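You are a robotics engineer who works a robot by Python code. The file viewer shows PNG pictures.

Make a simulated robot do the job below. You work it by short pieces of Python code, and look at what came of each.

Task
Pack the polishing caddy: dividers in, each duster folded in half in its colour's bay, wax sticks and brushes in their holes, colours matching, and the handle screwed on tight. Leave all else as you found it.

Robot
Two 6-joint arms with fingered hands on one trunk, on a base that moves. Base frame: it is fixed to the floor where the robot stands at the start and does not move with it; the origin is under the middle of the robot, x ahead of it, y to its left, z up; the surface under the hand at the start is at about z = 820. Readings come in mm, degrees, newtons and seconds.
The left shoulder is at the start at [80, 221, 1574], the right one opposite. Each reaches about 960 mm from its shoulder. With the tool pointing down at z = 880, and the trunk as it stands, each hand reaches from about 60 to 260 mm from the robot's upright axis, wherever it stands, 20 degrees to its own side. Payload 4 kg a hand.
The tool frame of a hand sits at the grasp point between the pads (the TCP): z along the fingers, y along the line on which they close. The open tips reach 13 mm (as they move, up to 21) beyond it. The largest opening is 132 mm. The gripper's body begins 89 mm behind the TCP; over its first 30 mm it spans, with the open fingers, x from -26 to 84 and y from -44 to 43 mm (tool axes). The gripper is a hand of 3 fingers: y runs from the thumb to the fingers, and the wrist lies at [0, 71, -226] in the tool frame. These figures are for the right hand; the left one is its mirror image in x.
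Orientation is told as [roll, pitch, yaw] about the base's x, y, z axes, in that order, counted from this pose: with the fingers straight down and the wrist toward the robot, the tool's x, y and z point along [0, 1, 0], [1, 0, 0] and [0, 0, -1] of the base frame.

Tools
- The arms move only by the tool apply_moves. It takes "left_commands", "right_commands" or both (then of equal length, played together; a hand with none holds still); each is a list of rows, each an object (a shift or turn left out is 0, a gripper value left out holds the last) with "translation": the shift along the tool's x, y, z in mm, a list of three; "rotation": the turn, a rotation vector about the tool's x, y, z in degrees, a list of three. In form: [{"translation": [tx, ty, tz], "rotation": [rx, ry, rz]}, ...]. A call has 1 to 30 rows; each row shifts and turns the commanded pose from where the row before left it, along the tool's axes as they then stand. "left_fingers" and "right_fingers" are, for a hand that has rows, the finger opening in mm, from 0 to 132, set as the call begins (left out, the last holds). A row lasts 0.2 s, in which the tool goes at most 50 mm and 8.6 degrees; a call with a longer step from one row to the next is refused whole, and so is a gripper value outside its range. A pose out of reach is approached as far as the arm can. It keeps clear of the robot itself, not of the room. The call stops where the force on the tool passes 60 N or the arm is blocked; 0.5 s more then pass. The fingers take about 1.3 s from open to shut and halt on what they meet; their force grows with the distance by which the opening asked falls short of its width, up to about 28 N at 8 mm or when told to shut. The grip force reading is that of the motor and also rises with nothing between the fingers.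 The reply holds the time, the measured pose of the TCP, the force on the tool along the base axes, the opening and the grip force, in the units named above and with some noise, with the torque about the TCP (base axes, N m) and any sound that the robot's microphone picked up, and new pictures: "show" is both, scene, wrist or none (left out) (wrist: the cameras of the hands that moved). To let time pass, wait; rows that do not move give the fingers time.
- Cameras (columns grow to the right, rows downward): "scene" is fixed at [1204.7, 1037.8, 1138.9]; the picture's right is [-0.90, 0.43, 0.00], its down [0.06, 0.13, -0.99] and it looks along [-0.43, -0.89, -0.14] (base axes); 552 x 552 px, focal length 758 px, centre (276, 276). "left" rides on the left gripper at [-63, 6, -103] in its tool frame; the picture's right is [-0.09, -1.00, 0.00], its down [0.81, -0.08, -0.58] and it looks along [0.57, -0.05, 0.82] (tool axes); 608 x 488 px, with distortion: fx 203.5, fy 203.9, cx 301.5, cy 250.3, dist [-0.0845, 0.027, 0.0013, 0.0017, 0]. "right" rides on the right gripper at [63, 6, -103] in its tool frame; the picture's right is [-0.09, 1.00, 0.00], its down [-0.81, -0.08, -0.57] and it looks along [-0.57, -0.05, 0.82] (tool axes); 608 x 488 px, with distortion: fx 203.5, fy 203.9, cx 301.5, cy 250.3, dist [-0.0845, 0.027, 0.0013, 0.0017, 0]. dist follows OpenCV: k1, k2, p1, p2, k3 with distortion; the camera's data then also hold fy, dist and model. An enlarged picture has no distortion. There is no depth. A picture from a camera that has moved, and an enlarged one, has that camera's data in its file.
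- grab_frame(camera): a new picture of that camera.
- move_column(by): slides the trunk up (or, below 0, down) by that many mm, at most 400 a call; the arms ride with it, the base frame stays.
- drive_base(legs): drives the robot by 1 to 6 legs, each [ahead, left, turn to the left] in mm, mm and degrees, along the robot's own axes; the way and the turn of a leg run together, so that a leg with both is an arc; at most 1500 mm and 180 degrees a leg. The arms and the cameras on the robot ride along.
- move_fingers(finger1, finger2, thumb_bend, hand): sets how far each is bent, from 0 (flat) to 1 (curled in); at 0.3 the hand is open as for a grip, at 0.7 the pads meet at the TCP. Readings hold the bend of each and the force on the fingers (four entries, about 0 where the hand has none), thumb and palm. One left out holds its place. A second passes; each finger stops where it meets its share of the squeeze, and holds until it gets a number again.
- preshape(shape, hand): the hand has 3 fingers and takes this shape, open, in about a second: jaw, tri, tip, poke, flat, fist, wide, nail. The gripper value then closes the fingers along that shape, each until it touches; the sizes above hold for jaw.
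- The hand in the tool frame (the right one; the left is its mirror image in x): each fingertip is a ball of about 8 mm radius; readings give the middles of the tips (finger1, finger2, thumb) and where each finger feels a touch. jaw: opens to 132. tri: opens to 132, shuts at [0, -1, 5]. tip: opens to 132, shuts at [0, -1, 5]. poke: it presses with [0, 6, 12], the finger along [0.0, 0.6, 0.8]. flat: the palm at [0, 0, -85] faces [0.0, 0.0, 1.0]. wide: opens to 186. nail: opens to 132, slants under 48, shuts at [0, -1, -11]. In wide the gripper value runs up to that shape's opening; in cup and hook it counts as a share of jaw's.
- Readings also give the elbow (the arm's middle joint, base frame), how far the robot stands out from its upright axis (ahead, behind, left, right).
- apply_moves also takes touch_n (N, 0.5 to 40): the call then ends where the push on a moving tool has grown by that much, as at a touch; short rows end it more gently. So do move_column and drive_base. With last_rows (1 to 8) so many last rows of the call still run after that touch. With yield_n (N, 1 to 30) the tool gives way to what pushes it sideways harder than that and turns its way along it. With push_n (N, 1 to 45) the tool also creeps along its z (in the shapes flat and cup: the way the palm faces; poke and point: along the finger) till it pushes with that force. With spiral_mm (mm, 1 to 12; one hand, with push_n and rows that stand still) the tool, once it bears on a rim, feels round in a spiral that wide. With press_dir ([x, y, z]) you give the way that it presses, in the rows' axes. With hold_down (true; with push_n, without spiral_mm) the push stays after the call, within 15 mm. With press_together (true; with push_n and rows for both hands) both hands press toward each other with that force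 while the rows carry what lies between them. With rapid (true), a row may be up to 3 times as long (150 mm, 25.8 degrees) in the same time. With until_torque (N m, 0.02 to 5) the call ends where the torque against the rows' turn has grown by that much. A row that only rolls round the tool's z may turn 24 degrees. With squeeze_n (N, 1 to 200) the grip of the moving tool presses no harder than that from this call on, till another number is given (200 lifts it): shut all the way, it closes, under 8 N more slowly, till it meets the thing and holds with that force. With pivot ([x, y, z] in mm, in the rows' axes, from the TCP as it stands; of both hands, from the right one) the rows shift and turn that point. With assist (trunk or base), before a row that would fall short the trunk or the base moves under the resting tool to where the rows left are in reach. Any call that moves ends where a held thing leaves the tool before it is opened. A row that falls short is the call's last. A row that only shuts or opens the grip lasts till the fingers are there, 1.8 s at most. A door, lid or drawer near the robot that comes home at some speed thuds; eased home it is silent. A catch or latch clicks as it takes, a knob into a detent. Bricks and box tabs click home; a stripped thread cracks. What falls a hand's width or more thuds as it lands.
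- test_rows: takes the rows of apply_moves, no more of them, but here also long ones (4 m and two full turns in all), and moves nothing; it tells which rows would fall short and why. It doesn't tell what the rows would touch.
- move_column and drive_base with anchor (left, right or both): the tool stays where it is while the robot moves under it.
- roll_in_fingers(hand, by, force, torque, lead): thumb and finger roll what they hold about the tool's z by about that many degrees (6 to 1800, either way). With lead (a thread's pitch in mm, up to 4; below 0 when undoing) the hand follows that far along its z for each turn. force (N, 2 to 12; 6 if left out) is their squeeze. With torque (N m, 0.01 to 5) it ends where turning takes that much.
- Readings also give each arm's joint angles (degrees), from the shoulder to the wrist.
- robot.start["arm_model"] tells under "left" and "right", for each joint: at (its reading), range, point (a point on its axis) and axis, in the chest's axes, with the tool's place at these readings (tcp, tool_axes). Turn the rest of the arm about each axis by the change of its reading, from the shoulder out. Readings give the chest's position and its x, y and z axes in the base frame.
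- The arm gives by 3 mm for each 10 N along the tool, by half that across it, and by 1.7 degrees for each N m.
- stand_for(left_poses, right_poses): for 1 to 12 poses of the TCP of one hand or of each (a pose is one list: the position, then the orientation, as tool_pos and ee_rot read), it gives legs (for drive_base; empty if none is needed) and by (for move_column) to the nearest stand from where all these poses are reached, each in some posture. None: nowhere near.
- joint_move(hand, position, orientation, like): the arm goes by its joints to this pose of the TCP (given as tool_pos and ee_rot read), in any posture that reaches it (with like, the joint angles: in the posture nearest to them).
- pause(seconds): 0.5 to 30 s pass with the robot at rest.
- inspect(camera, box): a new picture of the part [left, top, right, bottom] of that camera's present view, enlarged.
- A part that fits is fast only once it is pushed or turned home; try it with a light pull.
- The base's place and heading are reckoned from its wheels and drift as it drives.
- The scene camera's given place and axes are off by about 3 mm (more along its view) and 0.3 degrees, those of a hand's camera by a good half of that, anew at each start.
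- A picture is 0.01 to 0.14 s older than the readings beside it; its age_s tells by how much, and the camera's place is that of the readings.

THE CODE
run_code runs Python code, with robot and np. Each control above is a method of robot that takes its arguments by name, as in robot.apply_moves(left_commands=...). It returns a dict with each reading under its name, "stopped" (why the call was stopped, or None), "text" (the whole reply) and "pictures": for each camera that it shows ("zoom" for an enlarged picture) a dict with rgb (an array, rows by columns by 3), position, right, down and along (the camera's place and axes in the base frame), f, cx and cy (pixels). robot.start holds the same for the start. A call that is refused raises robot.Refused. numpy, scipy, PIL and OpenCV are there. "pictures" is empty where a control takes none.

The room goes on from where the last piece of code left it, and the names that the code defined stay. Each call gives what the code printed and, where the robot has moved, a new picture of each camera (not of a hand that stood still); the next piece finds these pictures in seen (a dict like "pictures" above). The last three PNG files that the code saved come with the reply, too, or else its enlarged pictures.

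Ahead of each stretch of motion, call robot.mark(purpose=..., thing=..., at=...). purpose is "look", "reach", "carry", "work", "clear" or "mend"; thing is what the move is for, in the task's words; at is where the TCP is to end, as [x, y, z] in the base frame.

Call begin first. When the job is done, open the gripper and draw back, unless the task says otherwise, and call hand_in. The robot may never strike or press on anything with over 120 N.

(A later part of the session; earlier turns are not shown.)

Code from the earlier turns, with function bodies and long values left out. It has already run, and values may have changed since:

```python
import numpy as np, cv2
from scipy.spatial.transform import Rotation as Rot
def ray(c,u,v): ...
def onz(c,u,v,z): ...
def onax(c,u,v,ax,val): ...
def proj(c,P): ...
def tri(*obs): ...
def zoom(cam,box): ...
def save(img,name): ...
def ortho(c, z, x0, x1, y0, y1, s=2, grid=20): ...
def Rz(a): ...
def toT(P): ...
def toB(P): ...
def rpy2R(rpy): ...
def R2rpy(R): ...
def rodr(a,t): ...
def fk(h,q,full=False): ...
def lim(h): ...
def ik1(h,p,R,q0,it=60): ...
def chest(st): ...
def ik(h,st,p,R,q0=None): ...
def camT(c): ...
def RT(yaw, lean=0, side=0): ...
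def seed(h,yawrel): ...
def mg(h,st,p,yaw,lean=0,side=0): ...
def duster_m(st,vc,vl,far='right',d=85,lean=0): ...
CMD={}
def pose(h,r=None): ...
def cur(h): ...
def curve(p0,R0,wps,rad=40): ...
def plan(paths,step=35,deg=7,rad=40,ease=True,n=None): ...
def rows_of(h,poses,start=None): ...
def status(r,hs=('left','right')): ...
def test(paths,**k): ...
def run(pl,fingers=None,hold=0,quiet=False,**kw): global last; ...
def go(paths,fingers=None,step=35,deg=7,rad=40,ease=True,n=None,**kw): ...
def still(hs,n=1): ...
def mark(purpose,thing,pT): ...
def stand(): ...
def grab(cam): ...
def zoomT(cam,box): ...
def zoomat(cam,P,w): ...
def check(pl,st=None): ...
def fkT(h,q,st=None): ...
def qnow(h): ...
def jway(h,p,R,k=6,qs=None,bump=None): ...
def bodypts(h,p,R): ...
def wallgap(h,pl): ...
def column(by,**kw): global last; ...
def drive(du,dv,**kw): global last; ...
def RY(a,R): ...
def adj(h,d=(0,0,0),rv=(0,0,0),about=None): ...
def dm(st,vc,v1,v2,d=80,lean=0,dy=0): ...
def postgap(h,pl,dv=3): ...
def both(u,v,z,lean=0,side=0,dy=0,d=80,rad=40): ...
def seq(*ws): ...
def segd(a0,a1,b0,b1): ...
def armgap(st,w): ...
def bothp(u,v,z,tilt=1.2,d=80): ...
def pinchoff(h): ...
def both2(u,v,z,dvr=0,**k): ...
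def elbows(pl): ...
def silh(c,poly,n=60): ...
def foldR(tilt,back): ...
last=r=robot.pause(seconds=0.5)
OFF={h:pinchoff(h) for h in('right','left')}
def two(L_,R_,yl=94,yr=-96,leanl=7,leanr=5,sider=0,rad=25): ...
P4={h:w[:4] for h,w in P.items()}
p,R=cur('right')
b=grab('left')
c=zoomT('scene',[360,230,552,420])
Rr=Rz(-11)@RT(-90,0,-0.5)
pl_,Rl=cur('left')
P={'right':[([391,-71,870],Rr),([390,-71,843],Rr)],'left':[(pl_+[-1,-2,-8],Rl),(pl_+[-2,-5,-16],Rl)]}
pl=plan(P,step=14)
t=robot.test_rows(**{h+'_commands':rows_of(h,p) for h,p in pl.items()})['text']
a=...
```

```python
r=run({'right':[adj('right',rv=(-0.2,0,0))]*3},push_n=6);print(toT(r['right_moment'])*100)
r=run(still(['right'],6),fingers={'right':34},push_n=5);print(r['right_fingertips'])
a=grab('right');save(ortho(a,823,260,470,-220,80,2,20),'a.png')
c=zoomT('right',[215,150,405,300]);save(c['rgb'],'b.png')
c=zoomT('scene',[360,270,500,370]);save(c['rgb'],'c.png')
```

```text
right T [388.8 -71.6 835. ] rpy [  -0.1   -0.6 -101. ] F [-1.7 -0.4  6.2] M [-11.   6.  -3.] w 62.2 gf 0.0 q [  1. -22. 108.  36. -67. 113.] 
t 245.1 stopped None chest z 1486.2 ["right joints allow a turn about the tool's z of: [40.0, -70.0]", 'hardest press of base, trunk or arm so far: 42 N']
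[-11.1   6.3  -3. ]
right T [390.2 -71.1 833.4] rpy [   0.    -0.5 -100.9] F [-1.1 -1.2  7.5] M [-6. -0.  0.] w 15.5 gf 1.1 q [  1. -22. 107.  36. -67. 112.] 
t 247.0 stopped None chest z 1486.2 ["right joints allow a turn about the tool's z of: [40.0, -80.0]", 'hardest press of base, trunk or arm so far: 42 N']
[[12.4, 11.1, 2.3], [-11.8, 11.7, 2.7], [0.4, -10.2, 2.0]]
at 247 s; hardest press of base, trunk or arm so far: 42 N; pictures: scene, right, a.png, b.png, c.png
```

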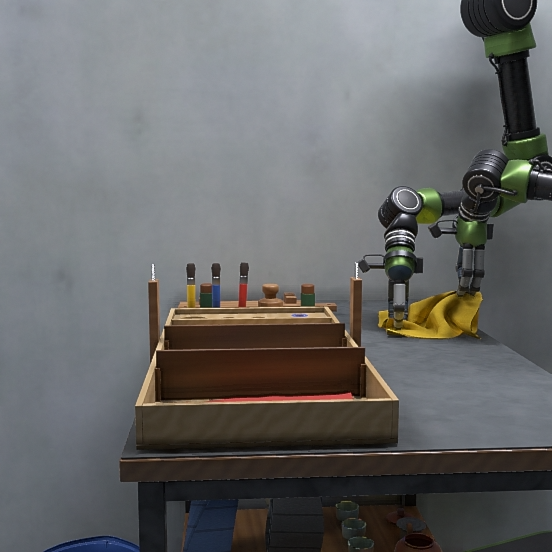

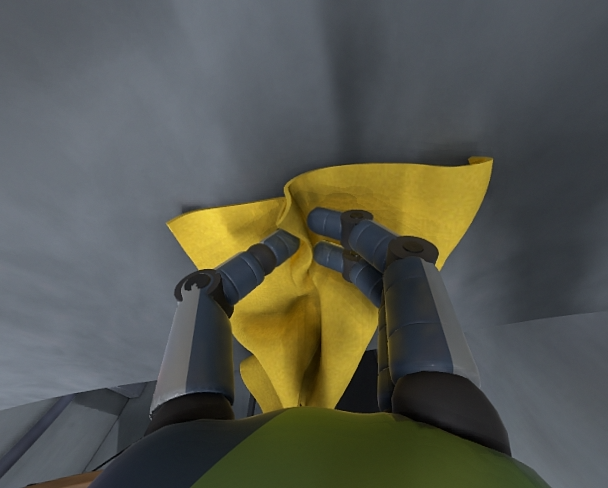

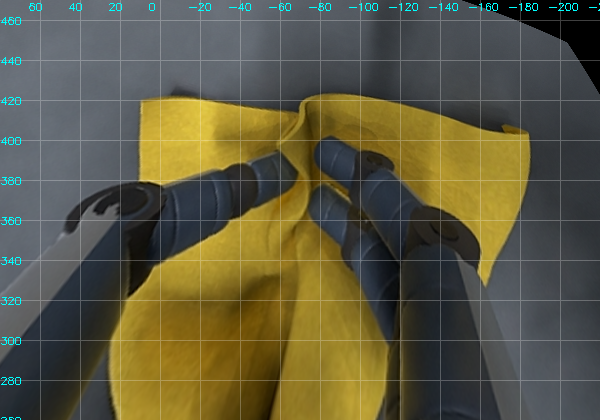

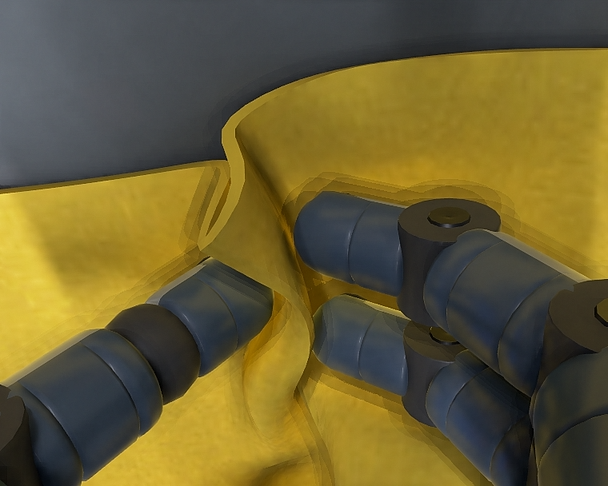

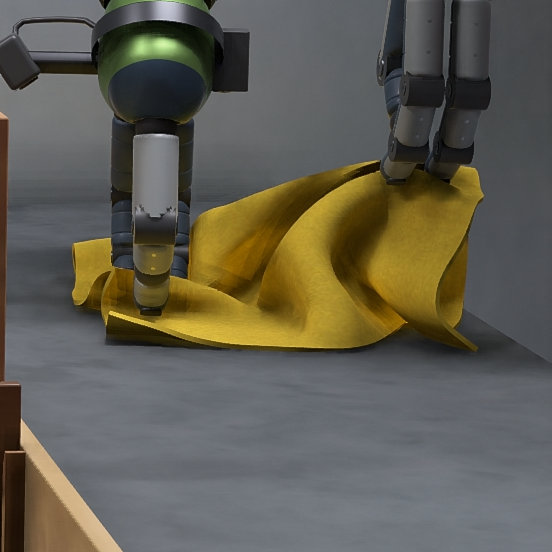

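```python
za=zoomT('right',[380,120,520,232]);zb=zoomT('scene',[365,295,420,350]);zc=zoomT('right',[150,160,330,304])
```

```text
at 247 s; hardest press of base, trunk or arm so far: 42 N; pictures: 416_zoom.png, 417_zoom.png, 418_zoom.png
```

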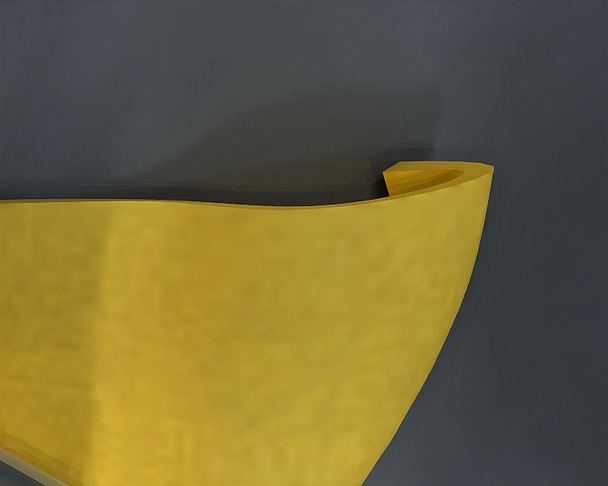

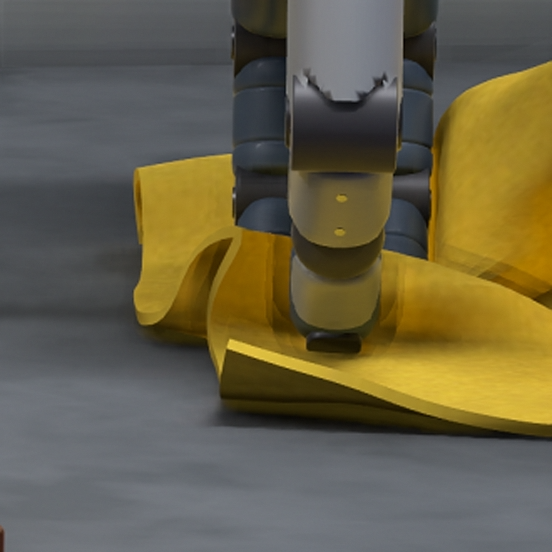

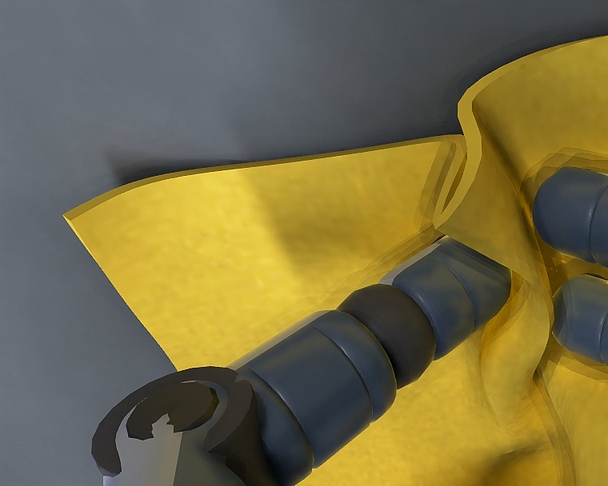

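```python
cp=tri((zc,64,216),(zb,228,343));cr=tri((zc,436,228),(zb,238,230));bt=tri((za,493,167),(zb,137,170))
print(cp,cr,bt)
def plen(ps): ps=np.array(ps);return np.linalg.norm(np.diff(ps,axis=0),axis=1).sum()
Lp=[cp[0],onz(zc,160,177,826),onz(zc,240,163,823),onz(zc,458,135,823),cr[0]]
Lm=[cr[0],onz(zc,470,130,830),onz(zc,475,85,824),onz(zc,590,38,823),onz(za,0,202,823),onz(za,170,203,824),onz(za,290,208,830),bt[0],onz(za,400,165,826),onz(za,385,172,822)]
print(np.round(Lp),plen(Lp));print(np.round(Lm),plen(Lm))
```

```text
(array([423.2,  -1.6, 835.4]), array([0.2, 0.2])) (array([407.7, -64.4, 845. ]), array([0.3, 0.3])) (array([ 407.4, -173.6,  836. ]), array([1.6, 1.6]))
[[423.  -2. 835.]
 [422. -15. 826.]
 [420. -29. 823.]
 [413. -69. 823.]
 [408. -64. 845.]] 94.01513230238474
[[ 408.  -64.  845.]
 [ 416.  -72.  830.]
 [ 421.  -74.  824.]
 [ 423.  -95.  823.]
 [ 417. -123.  823.]
 [ 411. -144.  824.]
 [ 408. -156.  830.]
 [ 407. -174.  836.]
 [ 408. -171.  826.]
 [ 407. -172.  822.]] 145.61991029633708
at 247 s; hardest press of base, trunk or arm so far: 42 N; pictures: none, as the robot has not moved
```

```python
CMD.clear()
r=run({'right':[adj('right',(0,0,d)) for d in (3,6,7)]},fingers={'right':54},hold=2,quiet=True)
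p,R=cur('right');ydir=R[:,1];tip=p+R@[0,-35,5]
ps=[adj('right',(0,0,-1.5),rv=R[:,0]*-a,about=tip) for a in (4,8,12)]
r=run({'right':ps},quiet=True)
r=run(still(['right'],4),push_n=2.5)
p,R=cur('right');dd=-ydir*[1,1,0];dd/=np.linalg.norm(dd)
r=run({'right':[(p+dd*d+[0,0,0.3],R) for d in (4,11,19,27,35,41,45)]})
a=grab('right');save(ortho(a,823,260,470,-220,80,2,20),'a.png')
c=zoomT('scene',[360,270,500,370]);save(c['rgb'],'c.png')
```

```text
right T [388.6 -69.5 843.2] rpy [   0.   -12.3 -101. ] F [-1.7  1.   2.2] M [8. 1. 9.] w 53.9 gf 0.0 q [ -8. -18. 108.  22. -72. 128.] 
t 250.7 stopped None chest z 1487.2 ["right joints allow a turn about the tool's z of: [20.0, -70.0]", 'hardest press of base, trunk or arm so far: 42 N']
right T [398.2 -26.5 843.8] rpy [   0.   -12.5 -101. ] F [-0.9 -2.6  2.5] M [ 2. -0.  1.] w 53.9 gf 0.1 q [-15. -13. 104.  19. -71. 135.]  err [ 1.1 -1.2  0.3] [-0.2  0.   0. ]
t 252.5 stopped None chest z 1487.2 ["right joints allow a turn about the tool's z of: [10.0, -70.0]", 'hardest press of base, trunk or arm so far: 42 N']
at 253 s; hardest press of base, trunk or arm so far: 42 N; pictures: scene, right, a.png, c.png
```

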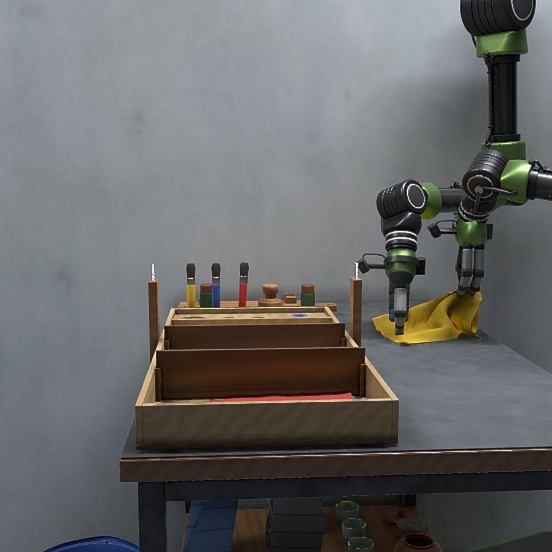

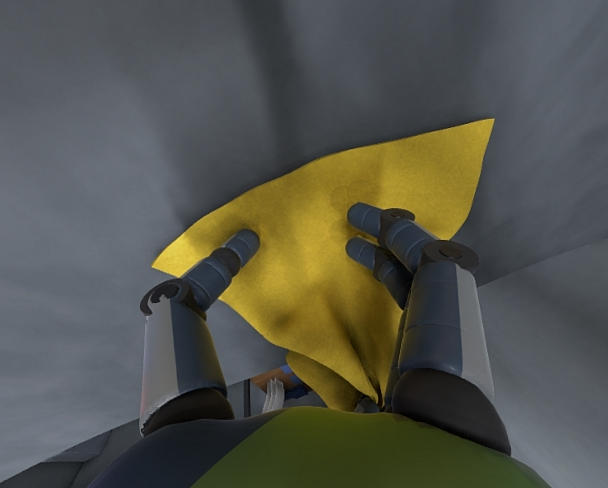

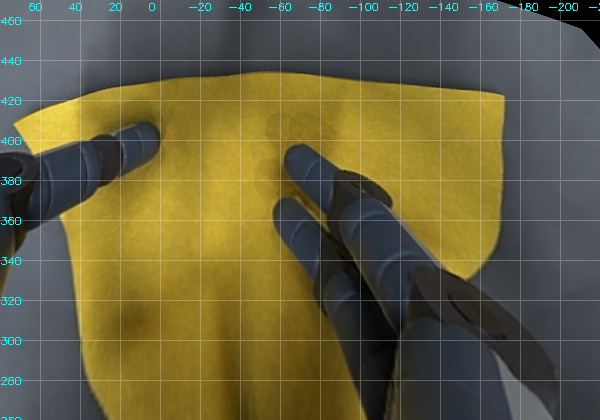

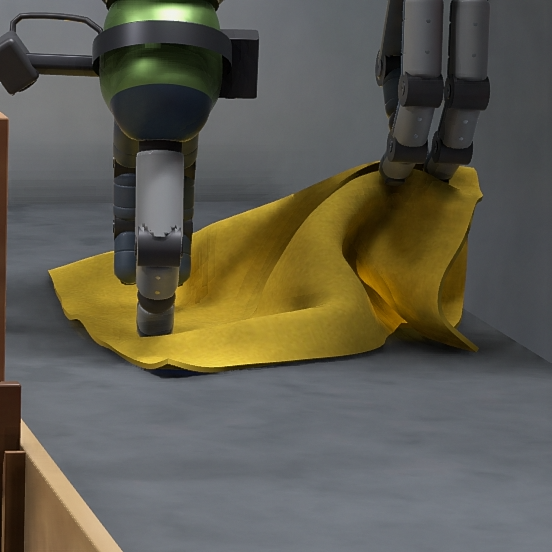

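```python
CMD.clear()
p,R=cur('right');Rr=Rz(-5)@RT(-90,0,-0.6)
r=go({'right':[(p+[0,-1,12],R,8),([393,-55,856],Rr,6),([393,-56,842],Rr)]},step=9,deg=4,ease=False,fingers={'right':58},quiet=True)
r=run(still(['right'],6),push_n=6);m=toT(r['right_moment'])*100;print(m)
a=grab('right');save(ortho(a,823,260,470,-220,100,2,20),'a.png')
```

```text
right T [393.3 -54.9 835.7] rpy [ -0.1  -0.6 -95. ] F [-2.2 -1.   8.1] M [13.  3.  3.] w 58.2 gf 0.1 q [ -1. -20. 106.  37. -70. 110.] 
t 255.8 stopped None chest z 1486.4 ["right joints allow a turn about the tool's z of: [40.0, -70.0]", 'hardest press of base, trunk or arm so far: 42 N']
[12.8  2.9  3. ]
at 256 s; hardest press of base, trunk or arm so far: 42 N; pictures: scene, right, a.png
```

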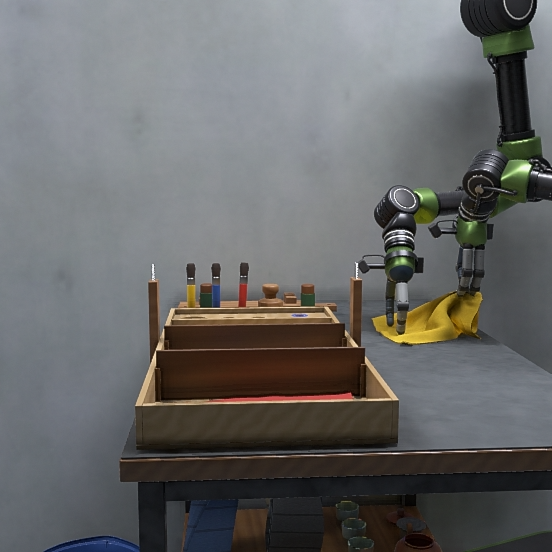

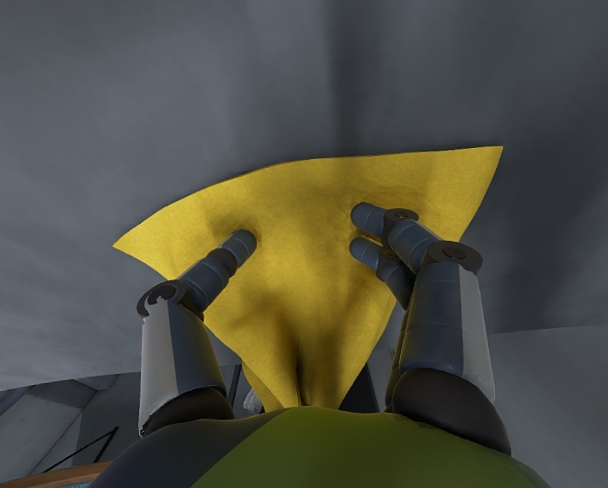

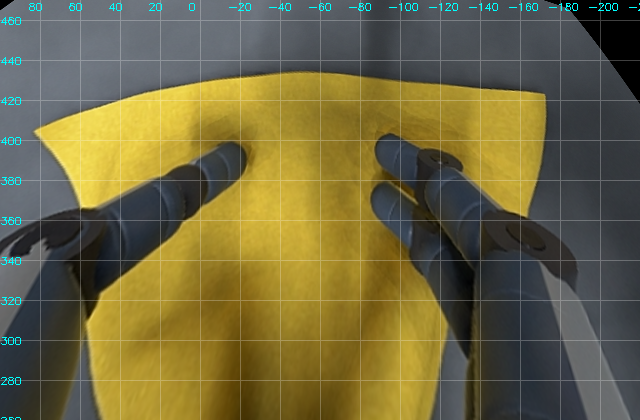

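```python
print(pose('left')[0],pose('right')[0],stand(),OFF)
c=grab('right'); save(c['rgb'],'a.png')
c2=grab('scene'); save(c2['rgb'],'b.png')
```

```text
[264.5 -34.9 905.7] [393.3 -54.9 835.7] (np.float64(4.822515920150853), np.float64(-45.114003814778975), 21.9, 1486.4) {'right': array([ 0. , -2.8,  5. ]), 'left': array([ 0. , -0.2,  5. ])}
at 256 s; hardest press of base, trunk or arm so far: 42 N; pictures: a.png, b.png
```

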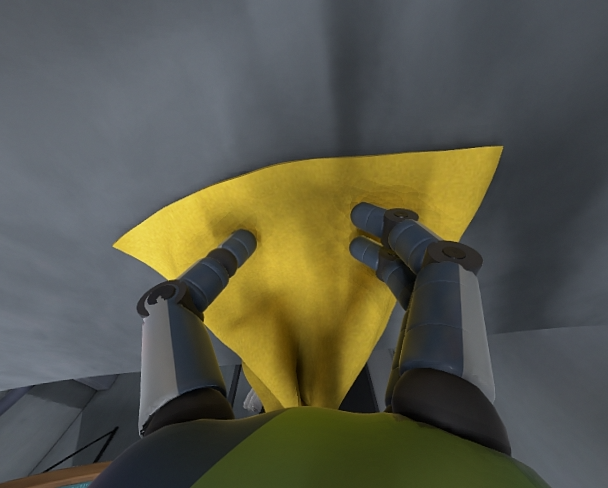

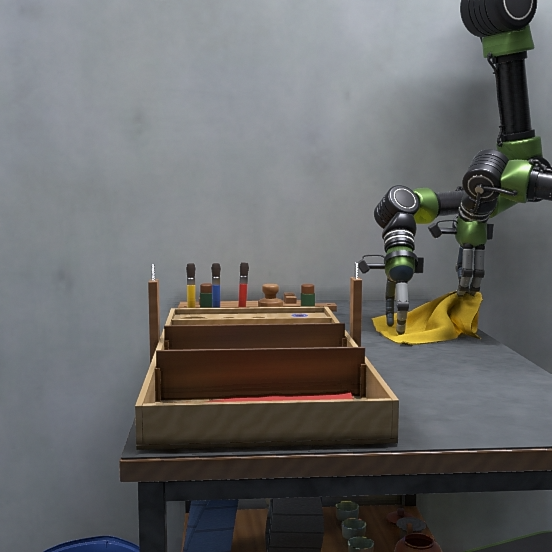

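```python
mark('reach','yellow duster',(393,-55,835))
r=run({'right':[adj('right',rv=(0.35,0,0))]*3},push_n=6)
print(r['right_fingertips'], [ (k,v) for k,v in r.items() if k.startswith('right') and ('force' in k or 'touch' in k)])
```

```text
right T [393.2 -55.  836. ] rpy [ -0.1   0.  -95.1] F [ 0.1 -0.5  5.8] M [ 7.  2. -1.] w 57.7 gf 0.1 q [ -1. -20. 106.  37. -70. 110.] 
t 256.6 stopped None chest z 1486.3 ["right joints allow a turn about the tool's z of: [40.0, -70.0]", 'hardest press of base, trunk or arm so far: 42 N']
[[11.7, 37.4, 4.4], [-12.5, 37.2, 5.7], [0.4, -38.0, 3.7]] [('right_ft_force', [-0.1, -0.5, 5.8]), ('right_mean force', [-0.79, -0.54, 6.62]), ('right_grip_force', 0.1), ('right_finger forces', [0.1, 0.0, 0.0, 0.0, 0.0, 0.0])]
at 257 s; hardest press of base, trunk or arm so far: 42 N; pictures: scene
```

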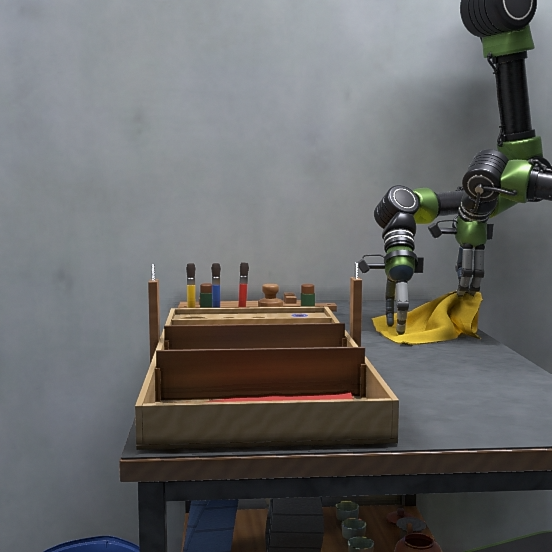

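```python
r=run({'right':[adj('right',rv=(0.15,0,0))]*4},fingers={'right':33},push_n=5)
print(r['right_fingertips'])
c=grab('right'); save(c['rgb'],'a.png')
z=zoomT('right',[180,120,440,330]); save(z['rgb'],'b.png')
```

```text
right T [393.6 -56.1 833.4] rpy [ -0.1  -0.3 -95.1] F [0.1 0.3 1.7] M [-1. -4.  1.] w 15.7 gf 3.2 q [ -1. -20. 106.  37. -70. 110.] 
t 258.1 stopped None chest z 1486.4 ["right joints allow a turn about the tool's z of: [40.0, -70.0]", 'hardest press of base, trunk or arm so far: 42 N']
[[12.2, 10.9, 3.3], [-11.6, 10.9, 3.1], [-0.3, -10.8, 0.6]]
at 258 s; hardest press of base, trunk or arm so far: 42 N; pictures: scene, right, a.png, b.png
```

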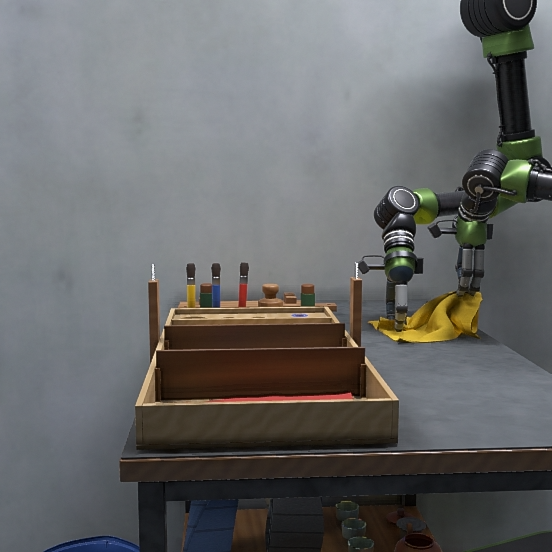

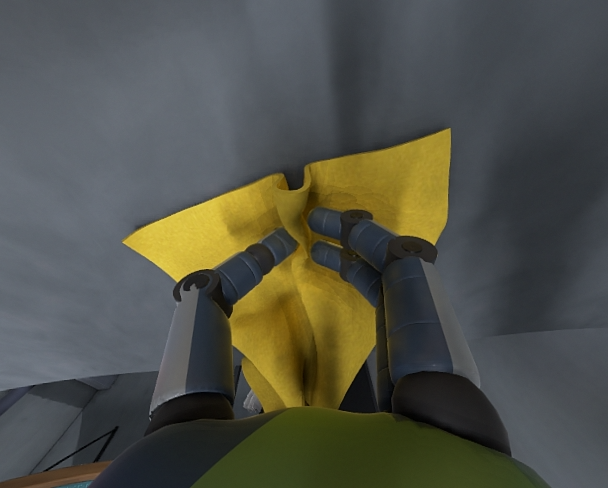

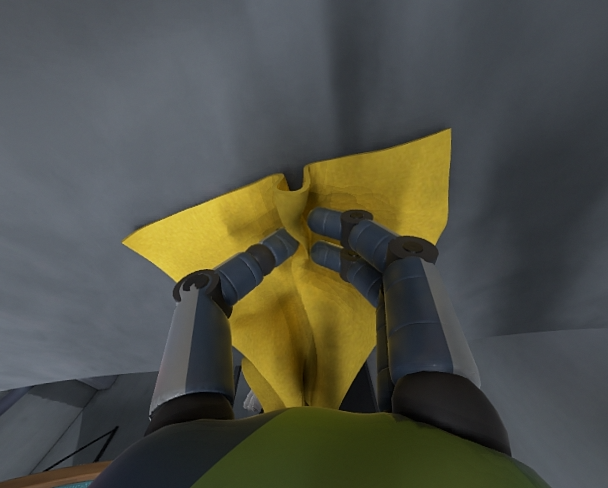

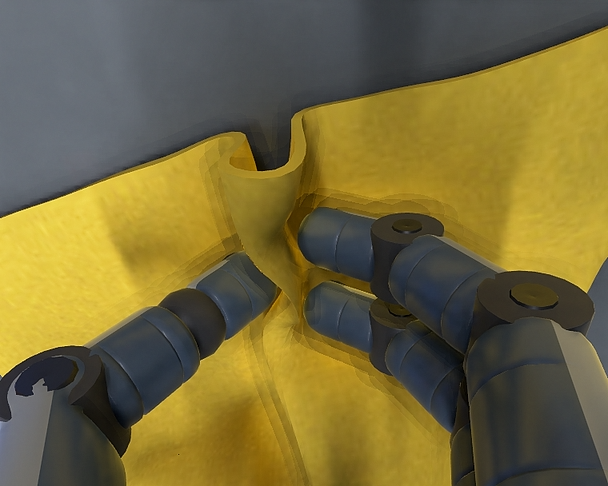

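```python
for px in [(122,241),(450,129),(277,176),(310,164),(293,190),(447,228),(170,280)]:
    print(px,np.round(onz(c,*px,822),1),np.round(onz(c,*px,830),1))
save(ortho(c,822,250,450,-220,120,2.5,20),'a.png')
```

```text
(122, 241) [408.8  69.2 822. ] [412.2  59.7 830. ]
(450, 129) [ 437.5 -139.5  822. ] [ 438.9 -134.4  830. ]
(277, 176) [429.4 -48.4 822. ] [431.3 -49.7 830. ]
(310, 164) [432.3 -67.2 822. ] [434.  -67.2 830. ]
(293, 190) [419.9 -55.4 822. ] [422.5 -56.2 830. ]
(447, 228) [ 377.8 -150.3  822. ] [ 383.4 -144.4  830. ]
(170, 280) [368.8  55.  822. ] [375.   46.4 830. ]
at 258 s; hardest press of base, trunk or arm so far: 42 N; pictures: a.png
```

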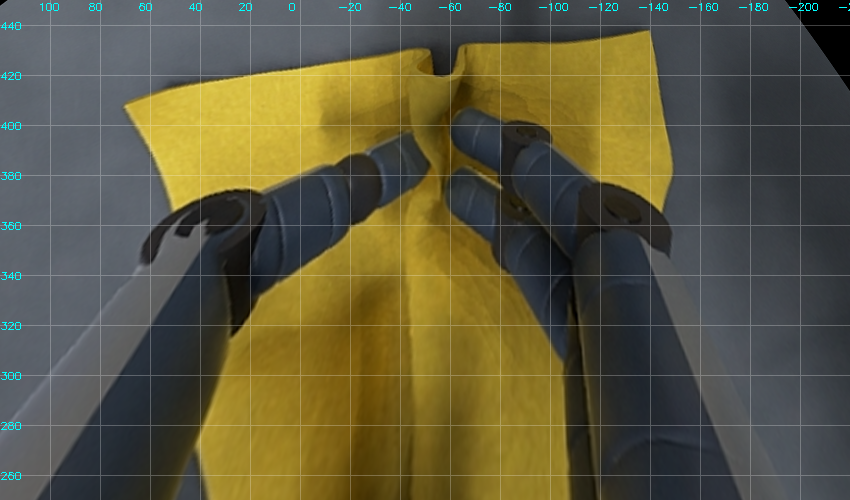

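```python
zs=zoomT('scene',[360,270,490,370]); save(zs['rgb'],'a.png')
cl=grab('left'); save(cl['rgb'],'b.png')
print(zs['position'],cl['position'],c['position'])
```

```text
[ 735.6 1409.7 1138.9] [ 323.6  -30.6 1010.9] [456.9 -66.6 935.9]
at 258 s; hardest press of base, trunk or arm so far: 42 N; pictures: a.png, b.png
```

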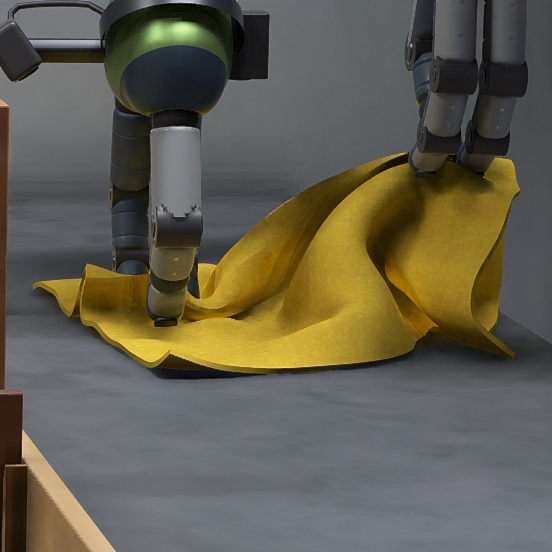

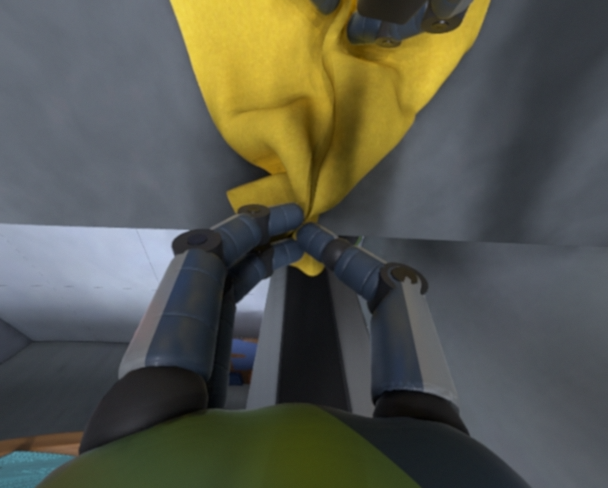

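```python
print(tri((zs,169,353),(c,122,241)))
print(tri((zs,34,284),(c,450,129)))
print(tri((zs,87,266),(c,293,190)))
print(tri((zs,82,321),(c,277,176)))
print(tri((zs,150,364),(c,138,228)))
```

```text
(array([413.2,  58. , 831.2]), array([0.5, 0.5]))
(array([ 436.4, -139.4,  822. ]), array([1.1, 1.1]))
(array([427. , -57.7, 846.7]), array([1., 1.]))
(array([429.7, -48.5, 822.7]), array([0.2, 0.2]))
(array([418.1,  47.6, 824.4]), array([1.5, 1.5]))
at 258 s; hardest press of base, trunk or arm so far: 42 N; pictures: none, as the robot has not moved
```

```python
mark('mend','yellow duster',(393,-55,835))
r=run(still(['right'],5),fingers={'right':58},push_n=5)
print(r['right_fingertips'])
c=grab('right'); save(c['rgb'],'a.png')
zs=zoomT('scene',[360,270,490,370]); save(zs['rgb'],'b.png')
```

```text
right T [392.5 -56.  835.4] rpy [ -0.1  -0.4 -95. ] F [-1.  -2.4  6.1] M [-12.   2.  -2.] w 36.0 gf 1.4 q [ -1. -20. 106.  37. -70. 110.] 
t 260.5 stopped None chest z 1485.6 ["right joints allow a turn about the tool's z of: [40.0, -70.0]", 'hardest press of base, trunk or arm so far: 42 N']
[[11.5, 27.1, 5.5], [-11.2, 27.5, 5.0], [0.5, -23.3, 2.9]]
at 260 s; hardest press of base, trunk or arm so far: 42 N; pictures: scene, right, a.png, b.png
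```

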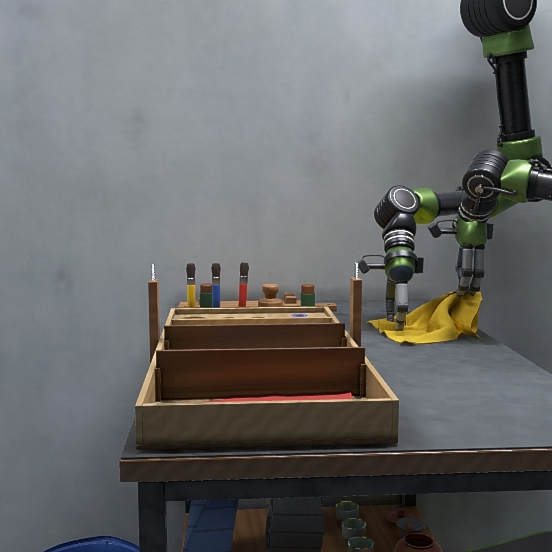

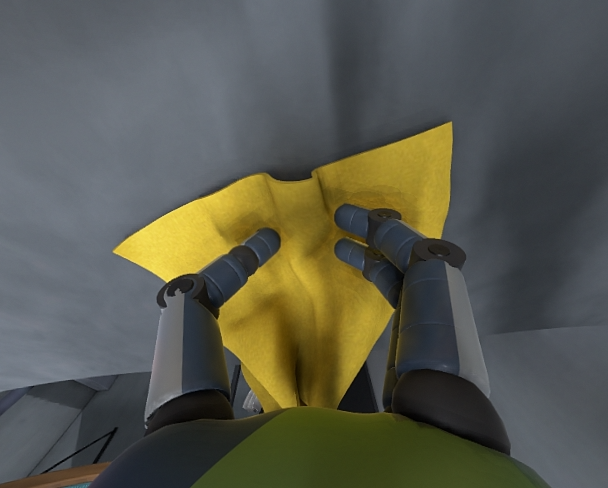

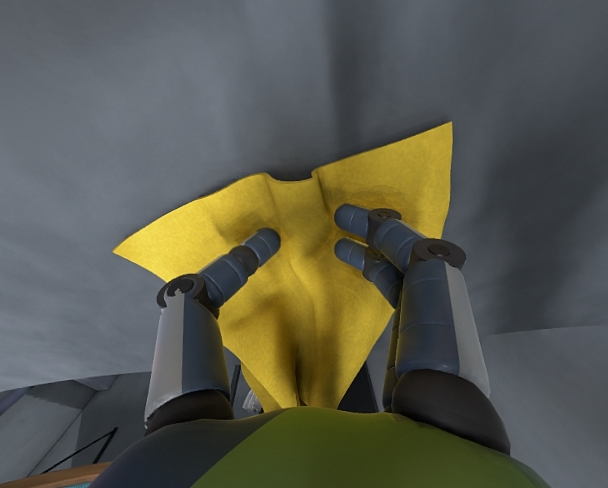

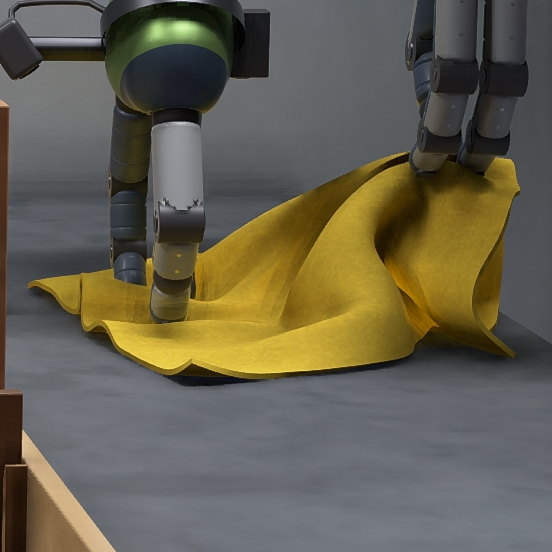

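```python
zr=zoomT('right',[100,100,470,300]); save(zr['rgb'],'a.png')
print(tri((zs,191,360),(c,113,251)))
print(tri((zs,29,283),(c,452,122)))
for px in [(264,172),(313,170),(200,197)]: print(np.round(onz(c,*px,822),1))
save(ortho(c,822,320,460,-180,100,3.2,20),'b.png')
print(last['right_fingertips'])
```

```text
(array([405.7,  71.2, 831.5]), array([1.5, 1.5]))
(array([ 437.6, -143. ,  821.8]), array([0.6, 0.6]))
[430.4 -42.1 822. ]
[426.3 -69.3 822. ]
[424.1   0.3 822. ]
[[11.5, 27.1, 5.5], [-11.2, 27.5, 5.0], [0.5, -23.3, 2.9]]
at 260 s; hardest press of base, trunk or arm so far: 42 N; pictures: a.png, b.png
```

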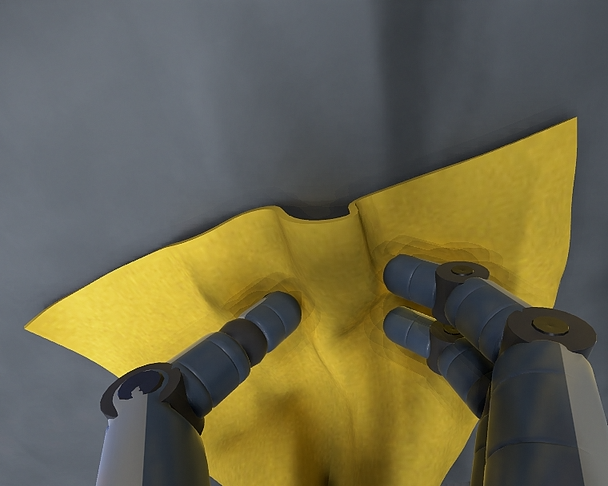

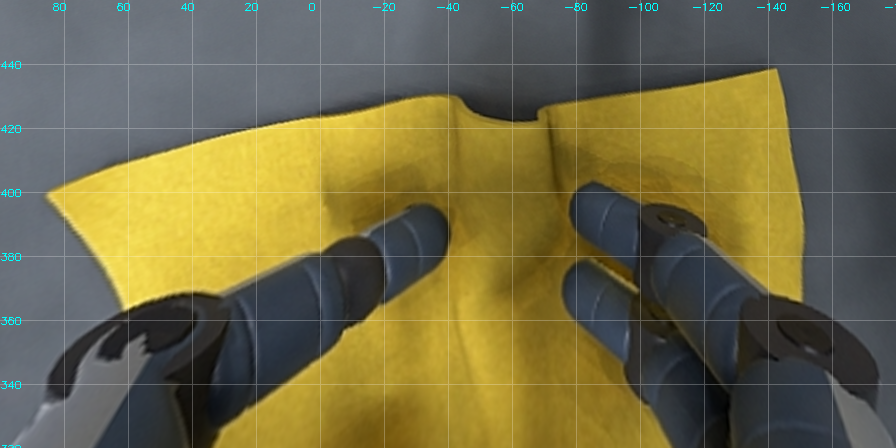

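```python
mark('mend','yellow duster',(394,-38,836))
Rn=Rot.from_rotvec((-0.7,0,0),degrees=True).as_matrix()@RT(-91,0)
print(R2rpy(Rn))
p0=pose('right')[0]
r=go({'right':[(p0+[0,2,16],Rn,8),(np.array([394,-38,852.]),Rn,8),(np.array([394,-38,842.]),Rn)]},fingers={'right':58},step=10,rad=8)
r=run({'right':[(np.array([394,-38,z]),Rn) for z in (839,837,835,833)]},touch_n=4)
c=grab('right'); save(c['rgb'],'a.png')
save(ortho(c,822,320,460,-180,100,3.2,20),'b.png')
print(last['right_fingertips'])
```

```text
[  0.   -0.7 -91. ]
right T [395.2 -37.2 839.1] rpy [ -0.2  -0.7 -90.9] F [ 0.3 -0.3 -0.2] M [ 0. -3.  2.] w 57.6 gf 0.0 q [ -4. -18. 105.  37. -71. 110.]  err [ 1.2  0.8 -2.9] [0.  0.2 0.1]
t 262.0 stopped None chest z 1485.8 ["right joints allow a turn about the tool's z of: [30.0, -70.0]", 'hardest press of base, trunk or arm so far: 42 N']
right T [393.7 -35.9 836.2] rpy [ -0.2  -0.8 -90.9] F [ 0.4 -0.2  1.5] M [-6. -4.  2.] w 57.6 gf 0.0 q [ -4. -18. 105.  37. -71. 110.] 
t 263.3 stopped stopped in row 4 (right hand): the force on the tool changed by as much as was asked; the commanded pose now lies on the row's line, as far along as the tool got chest z 1485.8 ["right joints allow a turn about the tool's z of: [30.0, -70.0]", 'hardest press of base, trunk or arm so far: 42 N', "stopped in row 4 (right hand): the force on the tool changed by as much as was asked; the commanded pose now lies on the row's line, as far along as the tool got"]
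[[11.9, 36.6, 5.0], [-12.3, 37.1, 6.5], [-0.7, -37.9, 5.6]]
at 263 s; hardest press of base, trunk or arm so far: 42 N; pictures: scene, right, a.png, b.png
```

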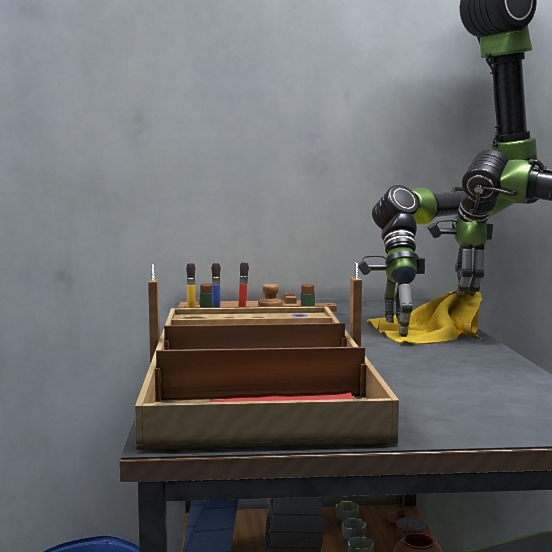

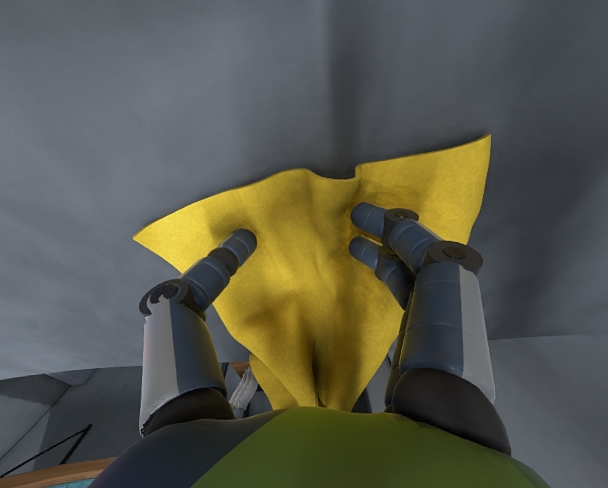

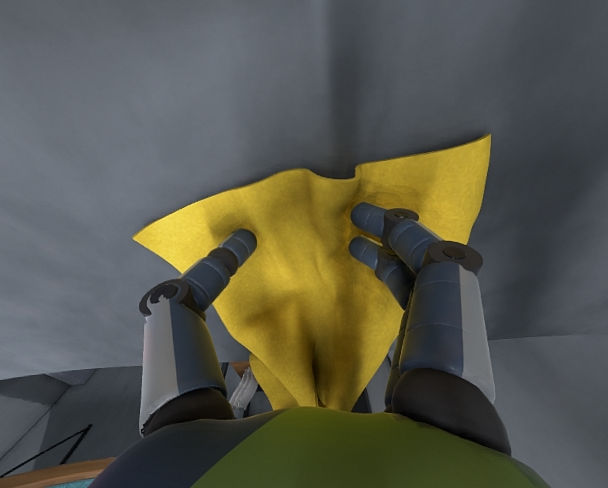

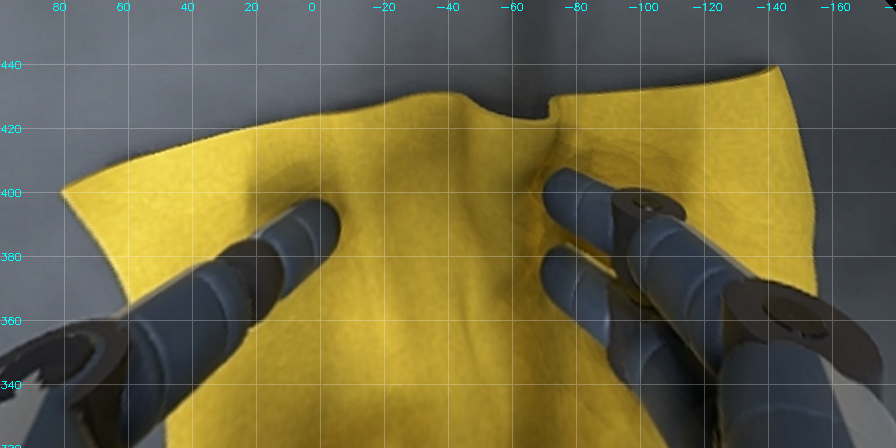

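```python
r=run(still(['right'],4),push_n=7)
print(last['right_fingertips'],r['right_mean force'])
```

```text
right T [395.  -37.7 834.9] rpy [  0.1  -0.7 -91. ] F [0.4 0.6 6.8] M [-5.  2. -4.] w 58.0 gf 0.1 q [ -4. -18. 105.  37. -71. 110.] 
t 264.6 stopped None chest z 1485.9 ["right joints allow a turn about the tool's z of: [30.0, -70.0]", 'hardest press of base, trunk or arm so far: 42 N']
[[11.9, 36.6, 5.0], [-12.3, 36.7, 4.7], [0.1, -37.7, 3.0]] [0.02, 0.04, 4.8]
at 265 s; hardest press of base, trunk or arm so far: 42 N; pictures: scene
```

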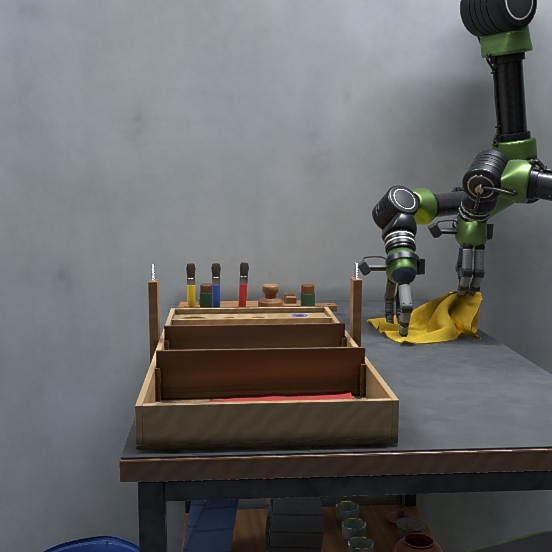

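```python
r=run({'right':[adj('right',rv=(-0.9,0,0))]*3},push_n=7)
Mu=toT(r['right_moment'])[0]*100
if Mu>-1:
    r=run({'right':[adj('right',rv=(-0.3,0,0))]*4},fingers={'right':33},push_n=7)
    print(r['right_fingertips'])
c=grab('right'); save(c['rgb'],'a.png')
zs=zoomT('scene',[360,270,490,370]); save(zs['rgb'],'b.png')
```

```text
right T [395.  -37.4 835. ] rpy [  0.   -1.  -90.8] F [-0.1  0.9  6. ] M [ 8.  2. -1.] w 57.5 gf 0.0 q [ -5. -18. 105.  36. -71. 110.] 
t 265.4 stopped None chest z 1485.8 ["right joints allow a turn about the tool's z of: [30.0, -70.0]", 'hardest press of base, trunk or arm so far: 42 N']
right T [394.  -38.1 834.3] rpy [  0.   -1.6 -90.8] F [-0.6  0.5  5.2] M [-0. -2. -2.] w 16.8 gf 3.3 q [ -5. -17. 104.  36. -71. 111.] 
t 266.9 stopped None chest z 1486.1 ["right joints allow a turn about the tool's z of: [30.0, -70.0]", 'hardest press of base, trunk or arm so far: 42 N']
[[12.6, 12.9, 3.4], [-11.6, 13.0, 2.8], [-0.1, -10.2, 1.5]]
at 267 s; hardest press of base, trunk or arm so far: 42 N; pictures: scene, right, a.png, b.png
```

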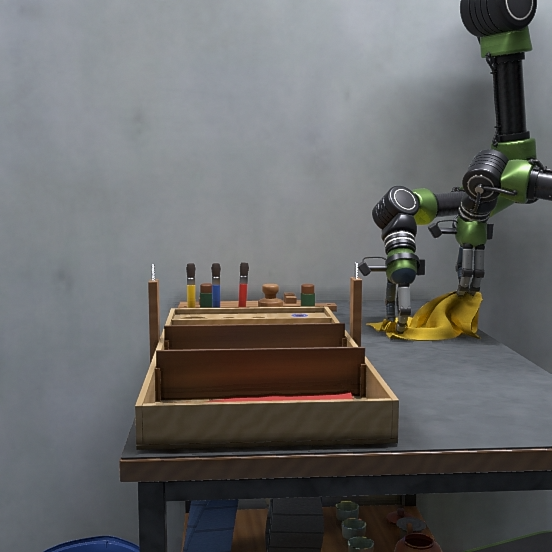

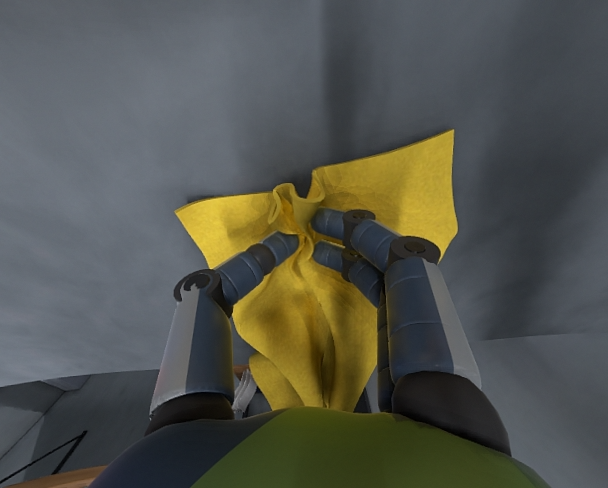

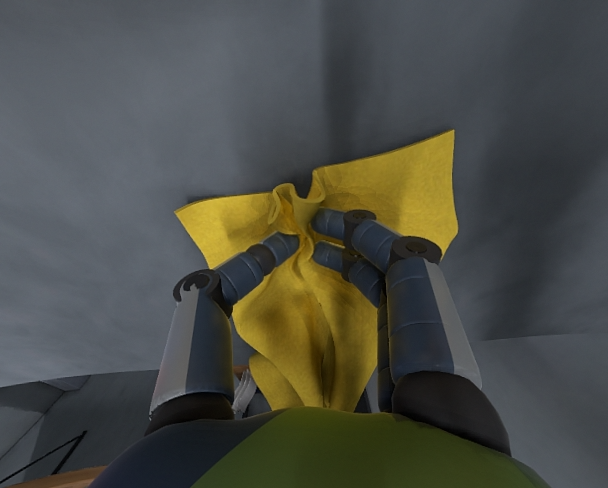

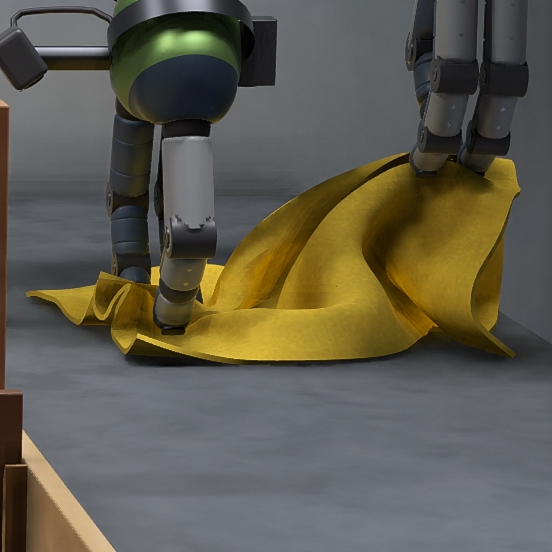

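```python
zr=zoomT('right',[230,140,380,290]); save(zr['rgb'],'a.png')
z2=zoomT('scene',[362,305,422,355]); save(z2['rgb'],'b.png')
print(tri((zs,135,333),(c,175,210)))
print(tri((zs,26,293),(c,454,129)))
print(tri((zs,101,273),(c,304,201)))
save(ortho(c,822,320,460,-180,100,3.2,20),'c.png')
```

```text
(array([422.5,  29.2, 833.6]), array([0.3, 0.3]))
(array([ 443.5, -123.2,  820.9]), array([1.2, 1.2]))
(array([423.1, -41.9, 846.5]), array([0.5, 0.5]))
at 271 s; hardest press of base, trunk or arm so far: 42 N; pictures: a.png, b.png, c.png
```

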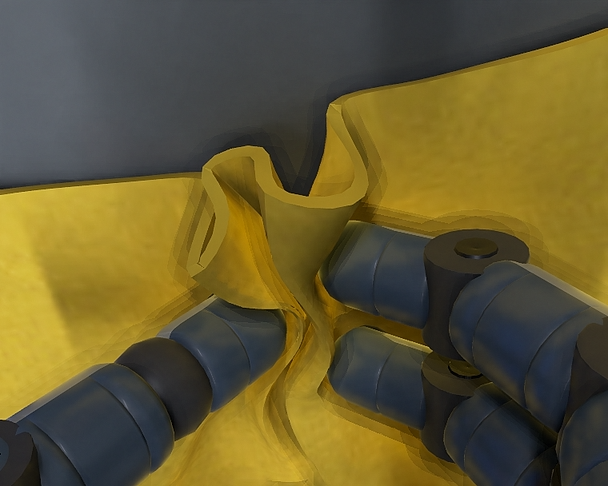

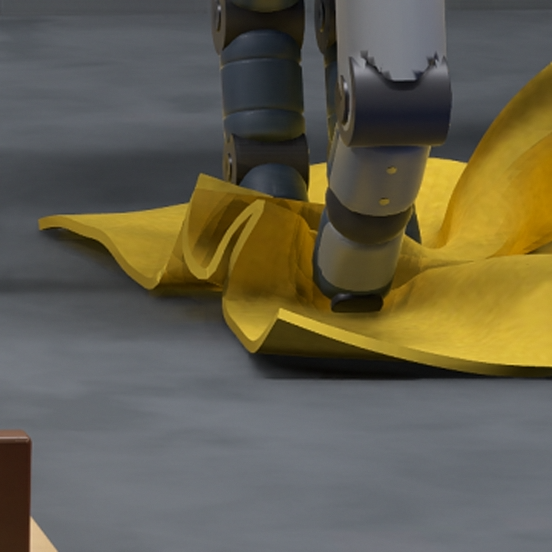

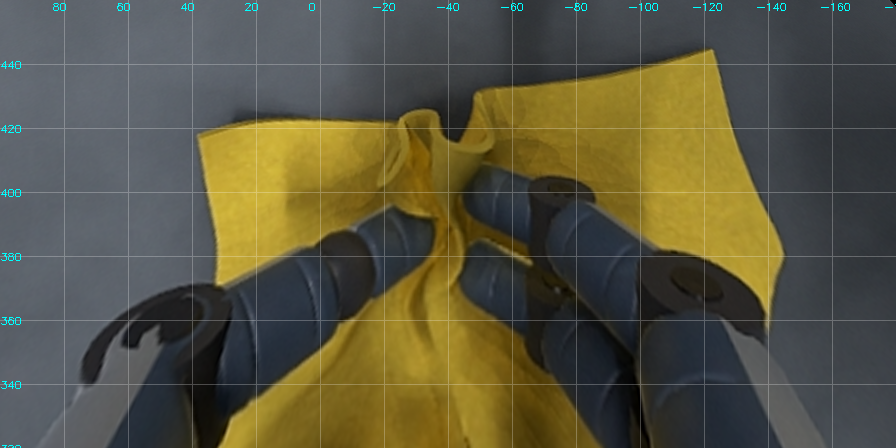

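```python
r=run(still(['right'],3),fingers={'right':0},push_n=3)
print(r['right_fingertips'])
mark('carry','yellow duster',(400,-35,900))
OFF['right']=pinchoff('right');print(OFF)
r=go({'right':[(np.array([402,-36,900.]),RT(-92,0))]},step=15)
c=grab('right'); save(c['rgb'],'a.png')
zs=zoomT('scene',[360,260,490,370]); save(zs['rgb'],'b.png')
```

```text
right T [393.8 -38.6 833.9] rpy [ -0.1  -1.6 -90.8] F [ 1.7 -1.6  3.4] M [-6. -1.  3.] w 12.6 gf 27.9 q [ -5. -17. 104.  36. -71. 111.] 
t 271.7 stopped None chest z 1486.9 ["right joints allow a turn about the tool's z of: [30.0, -70.0]", 'hardest press of base, trunk or arm so far: 42 N']
[[12.5, 9.9, 3.4], [-11.8, 8.4, 1.4], [0.4, -8.2, 1.5]]
{'right': array([0. , 0.5, 5. ]), 'left': array([ 0. , -0.2,  5. ])}
right T [403.1 -35.5 897.1] rpy [  0.1  -0.1 -92.1] F [ 0.1 -0.2 -0.6] M [-1. -2.  3.] w 12.1 gf 27.7 q [ -4. -17. 115.  35. -78. 117.]  err [ 1.1  0.5 -2.9] [-0.1 -0.1 -0.1]
t 273.5 stopped None chest z 1486.9 ["right joints allow a turn about the tool's z of: [40.0, -50.0]", 'hardest press of base, trunk or arm so far: 42 N']
at 273 s; hardest press of base, trunk or arm so far: 42 N; pictures: scene, right, a.png, b.png
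```

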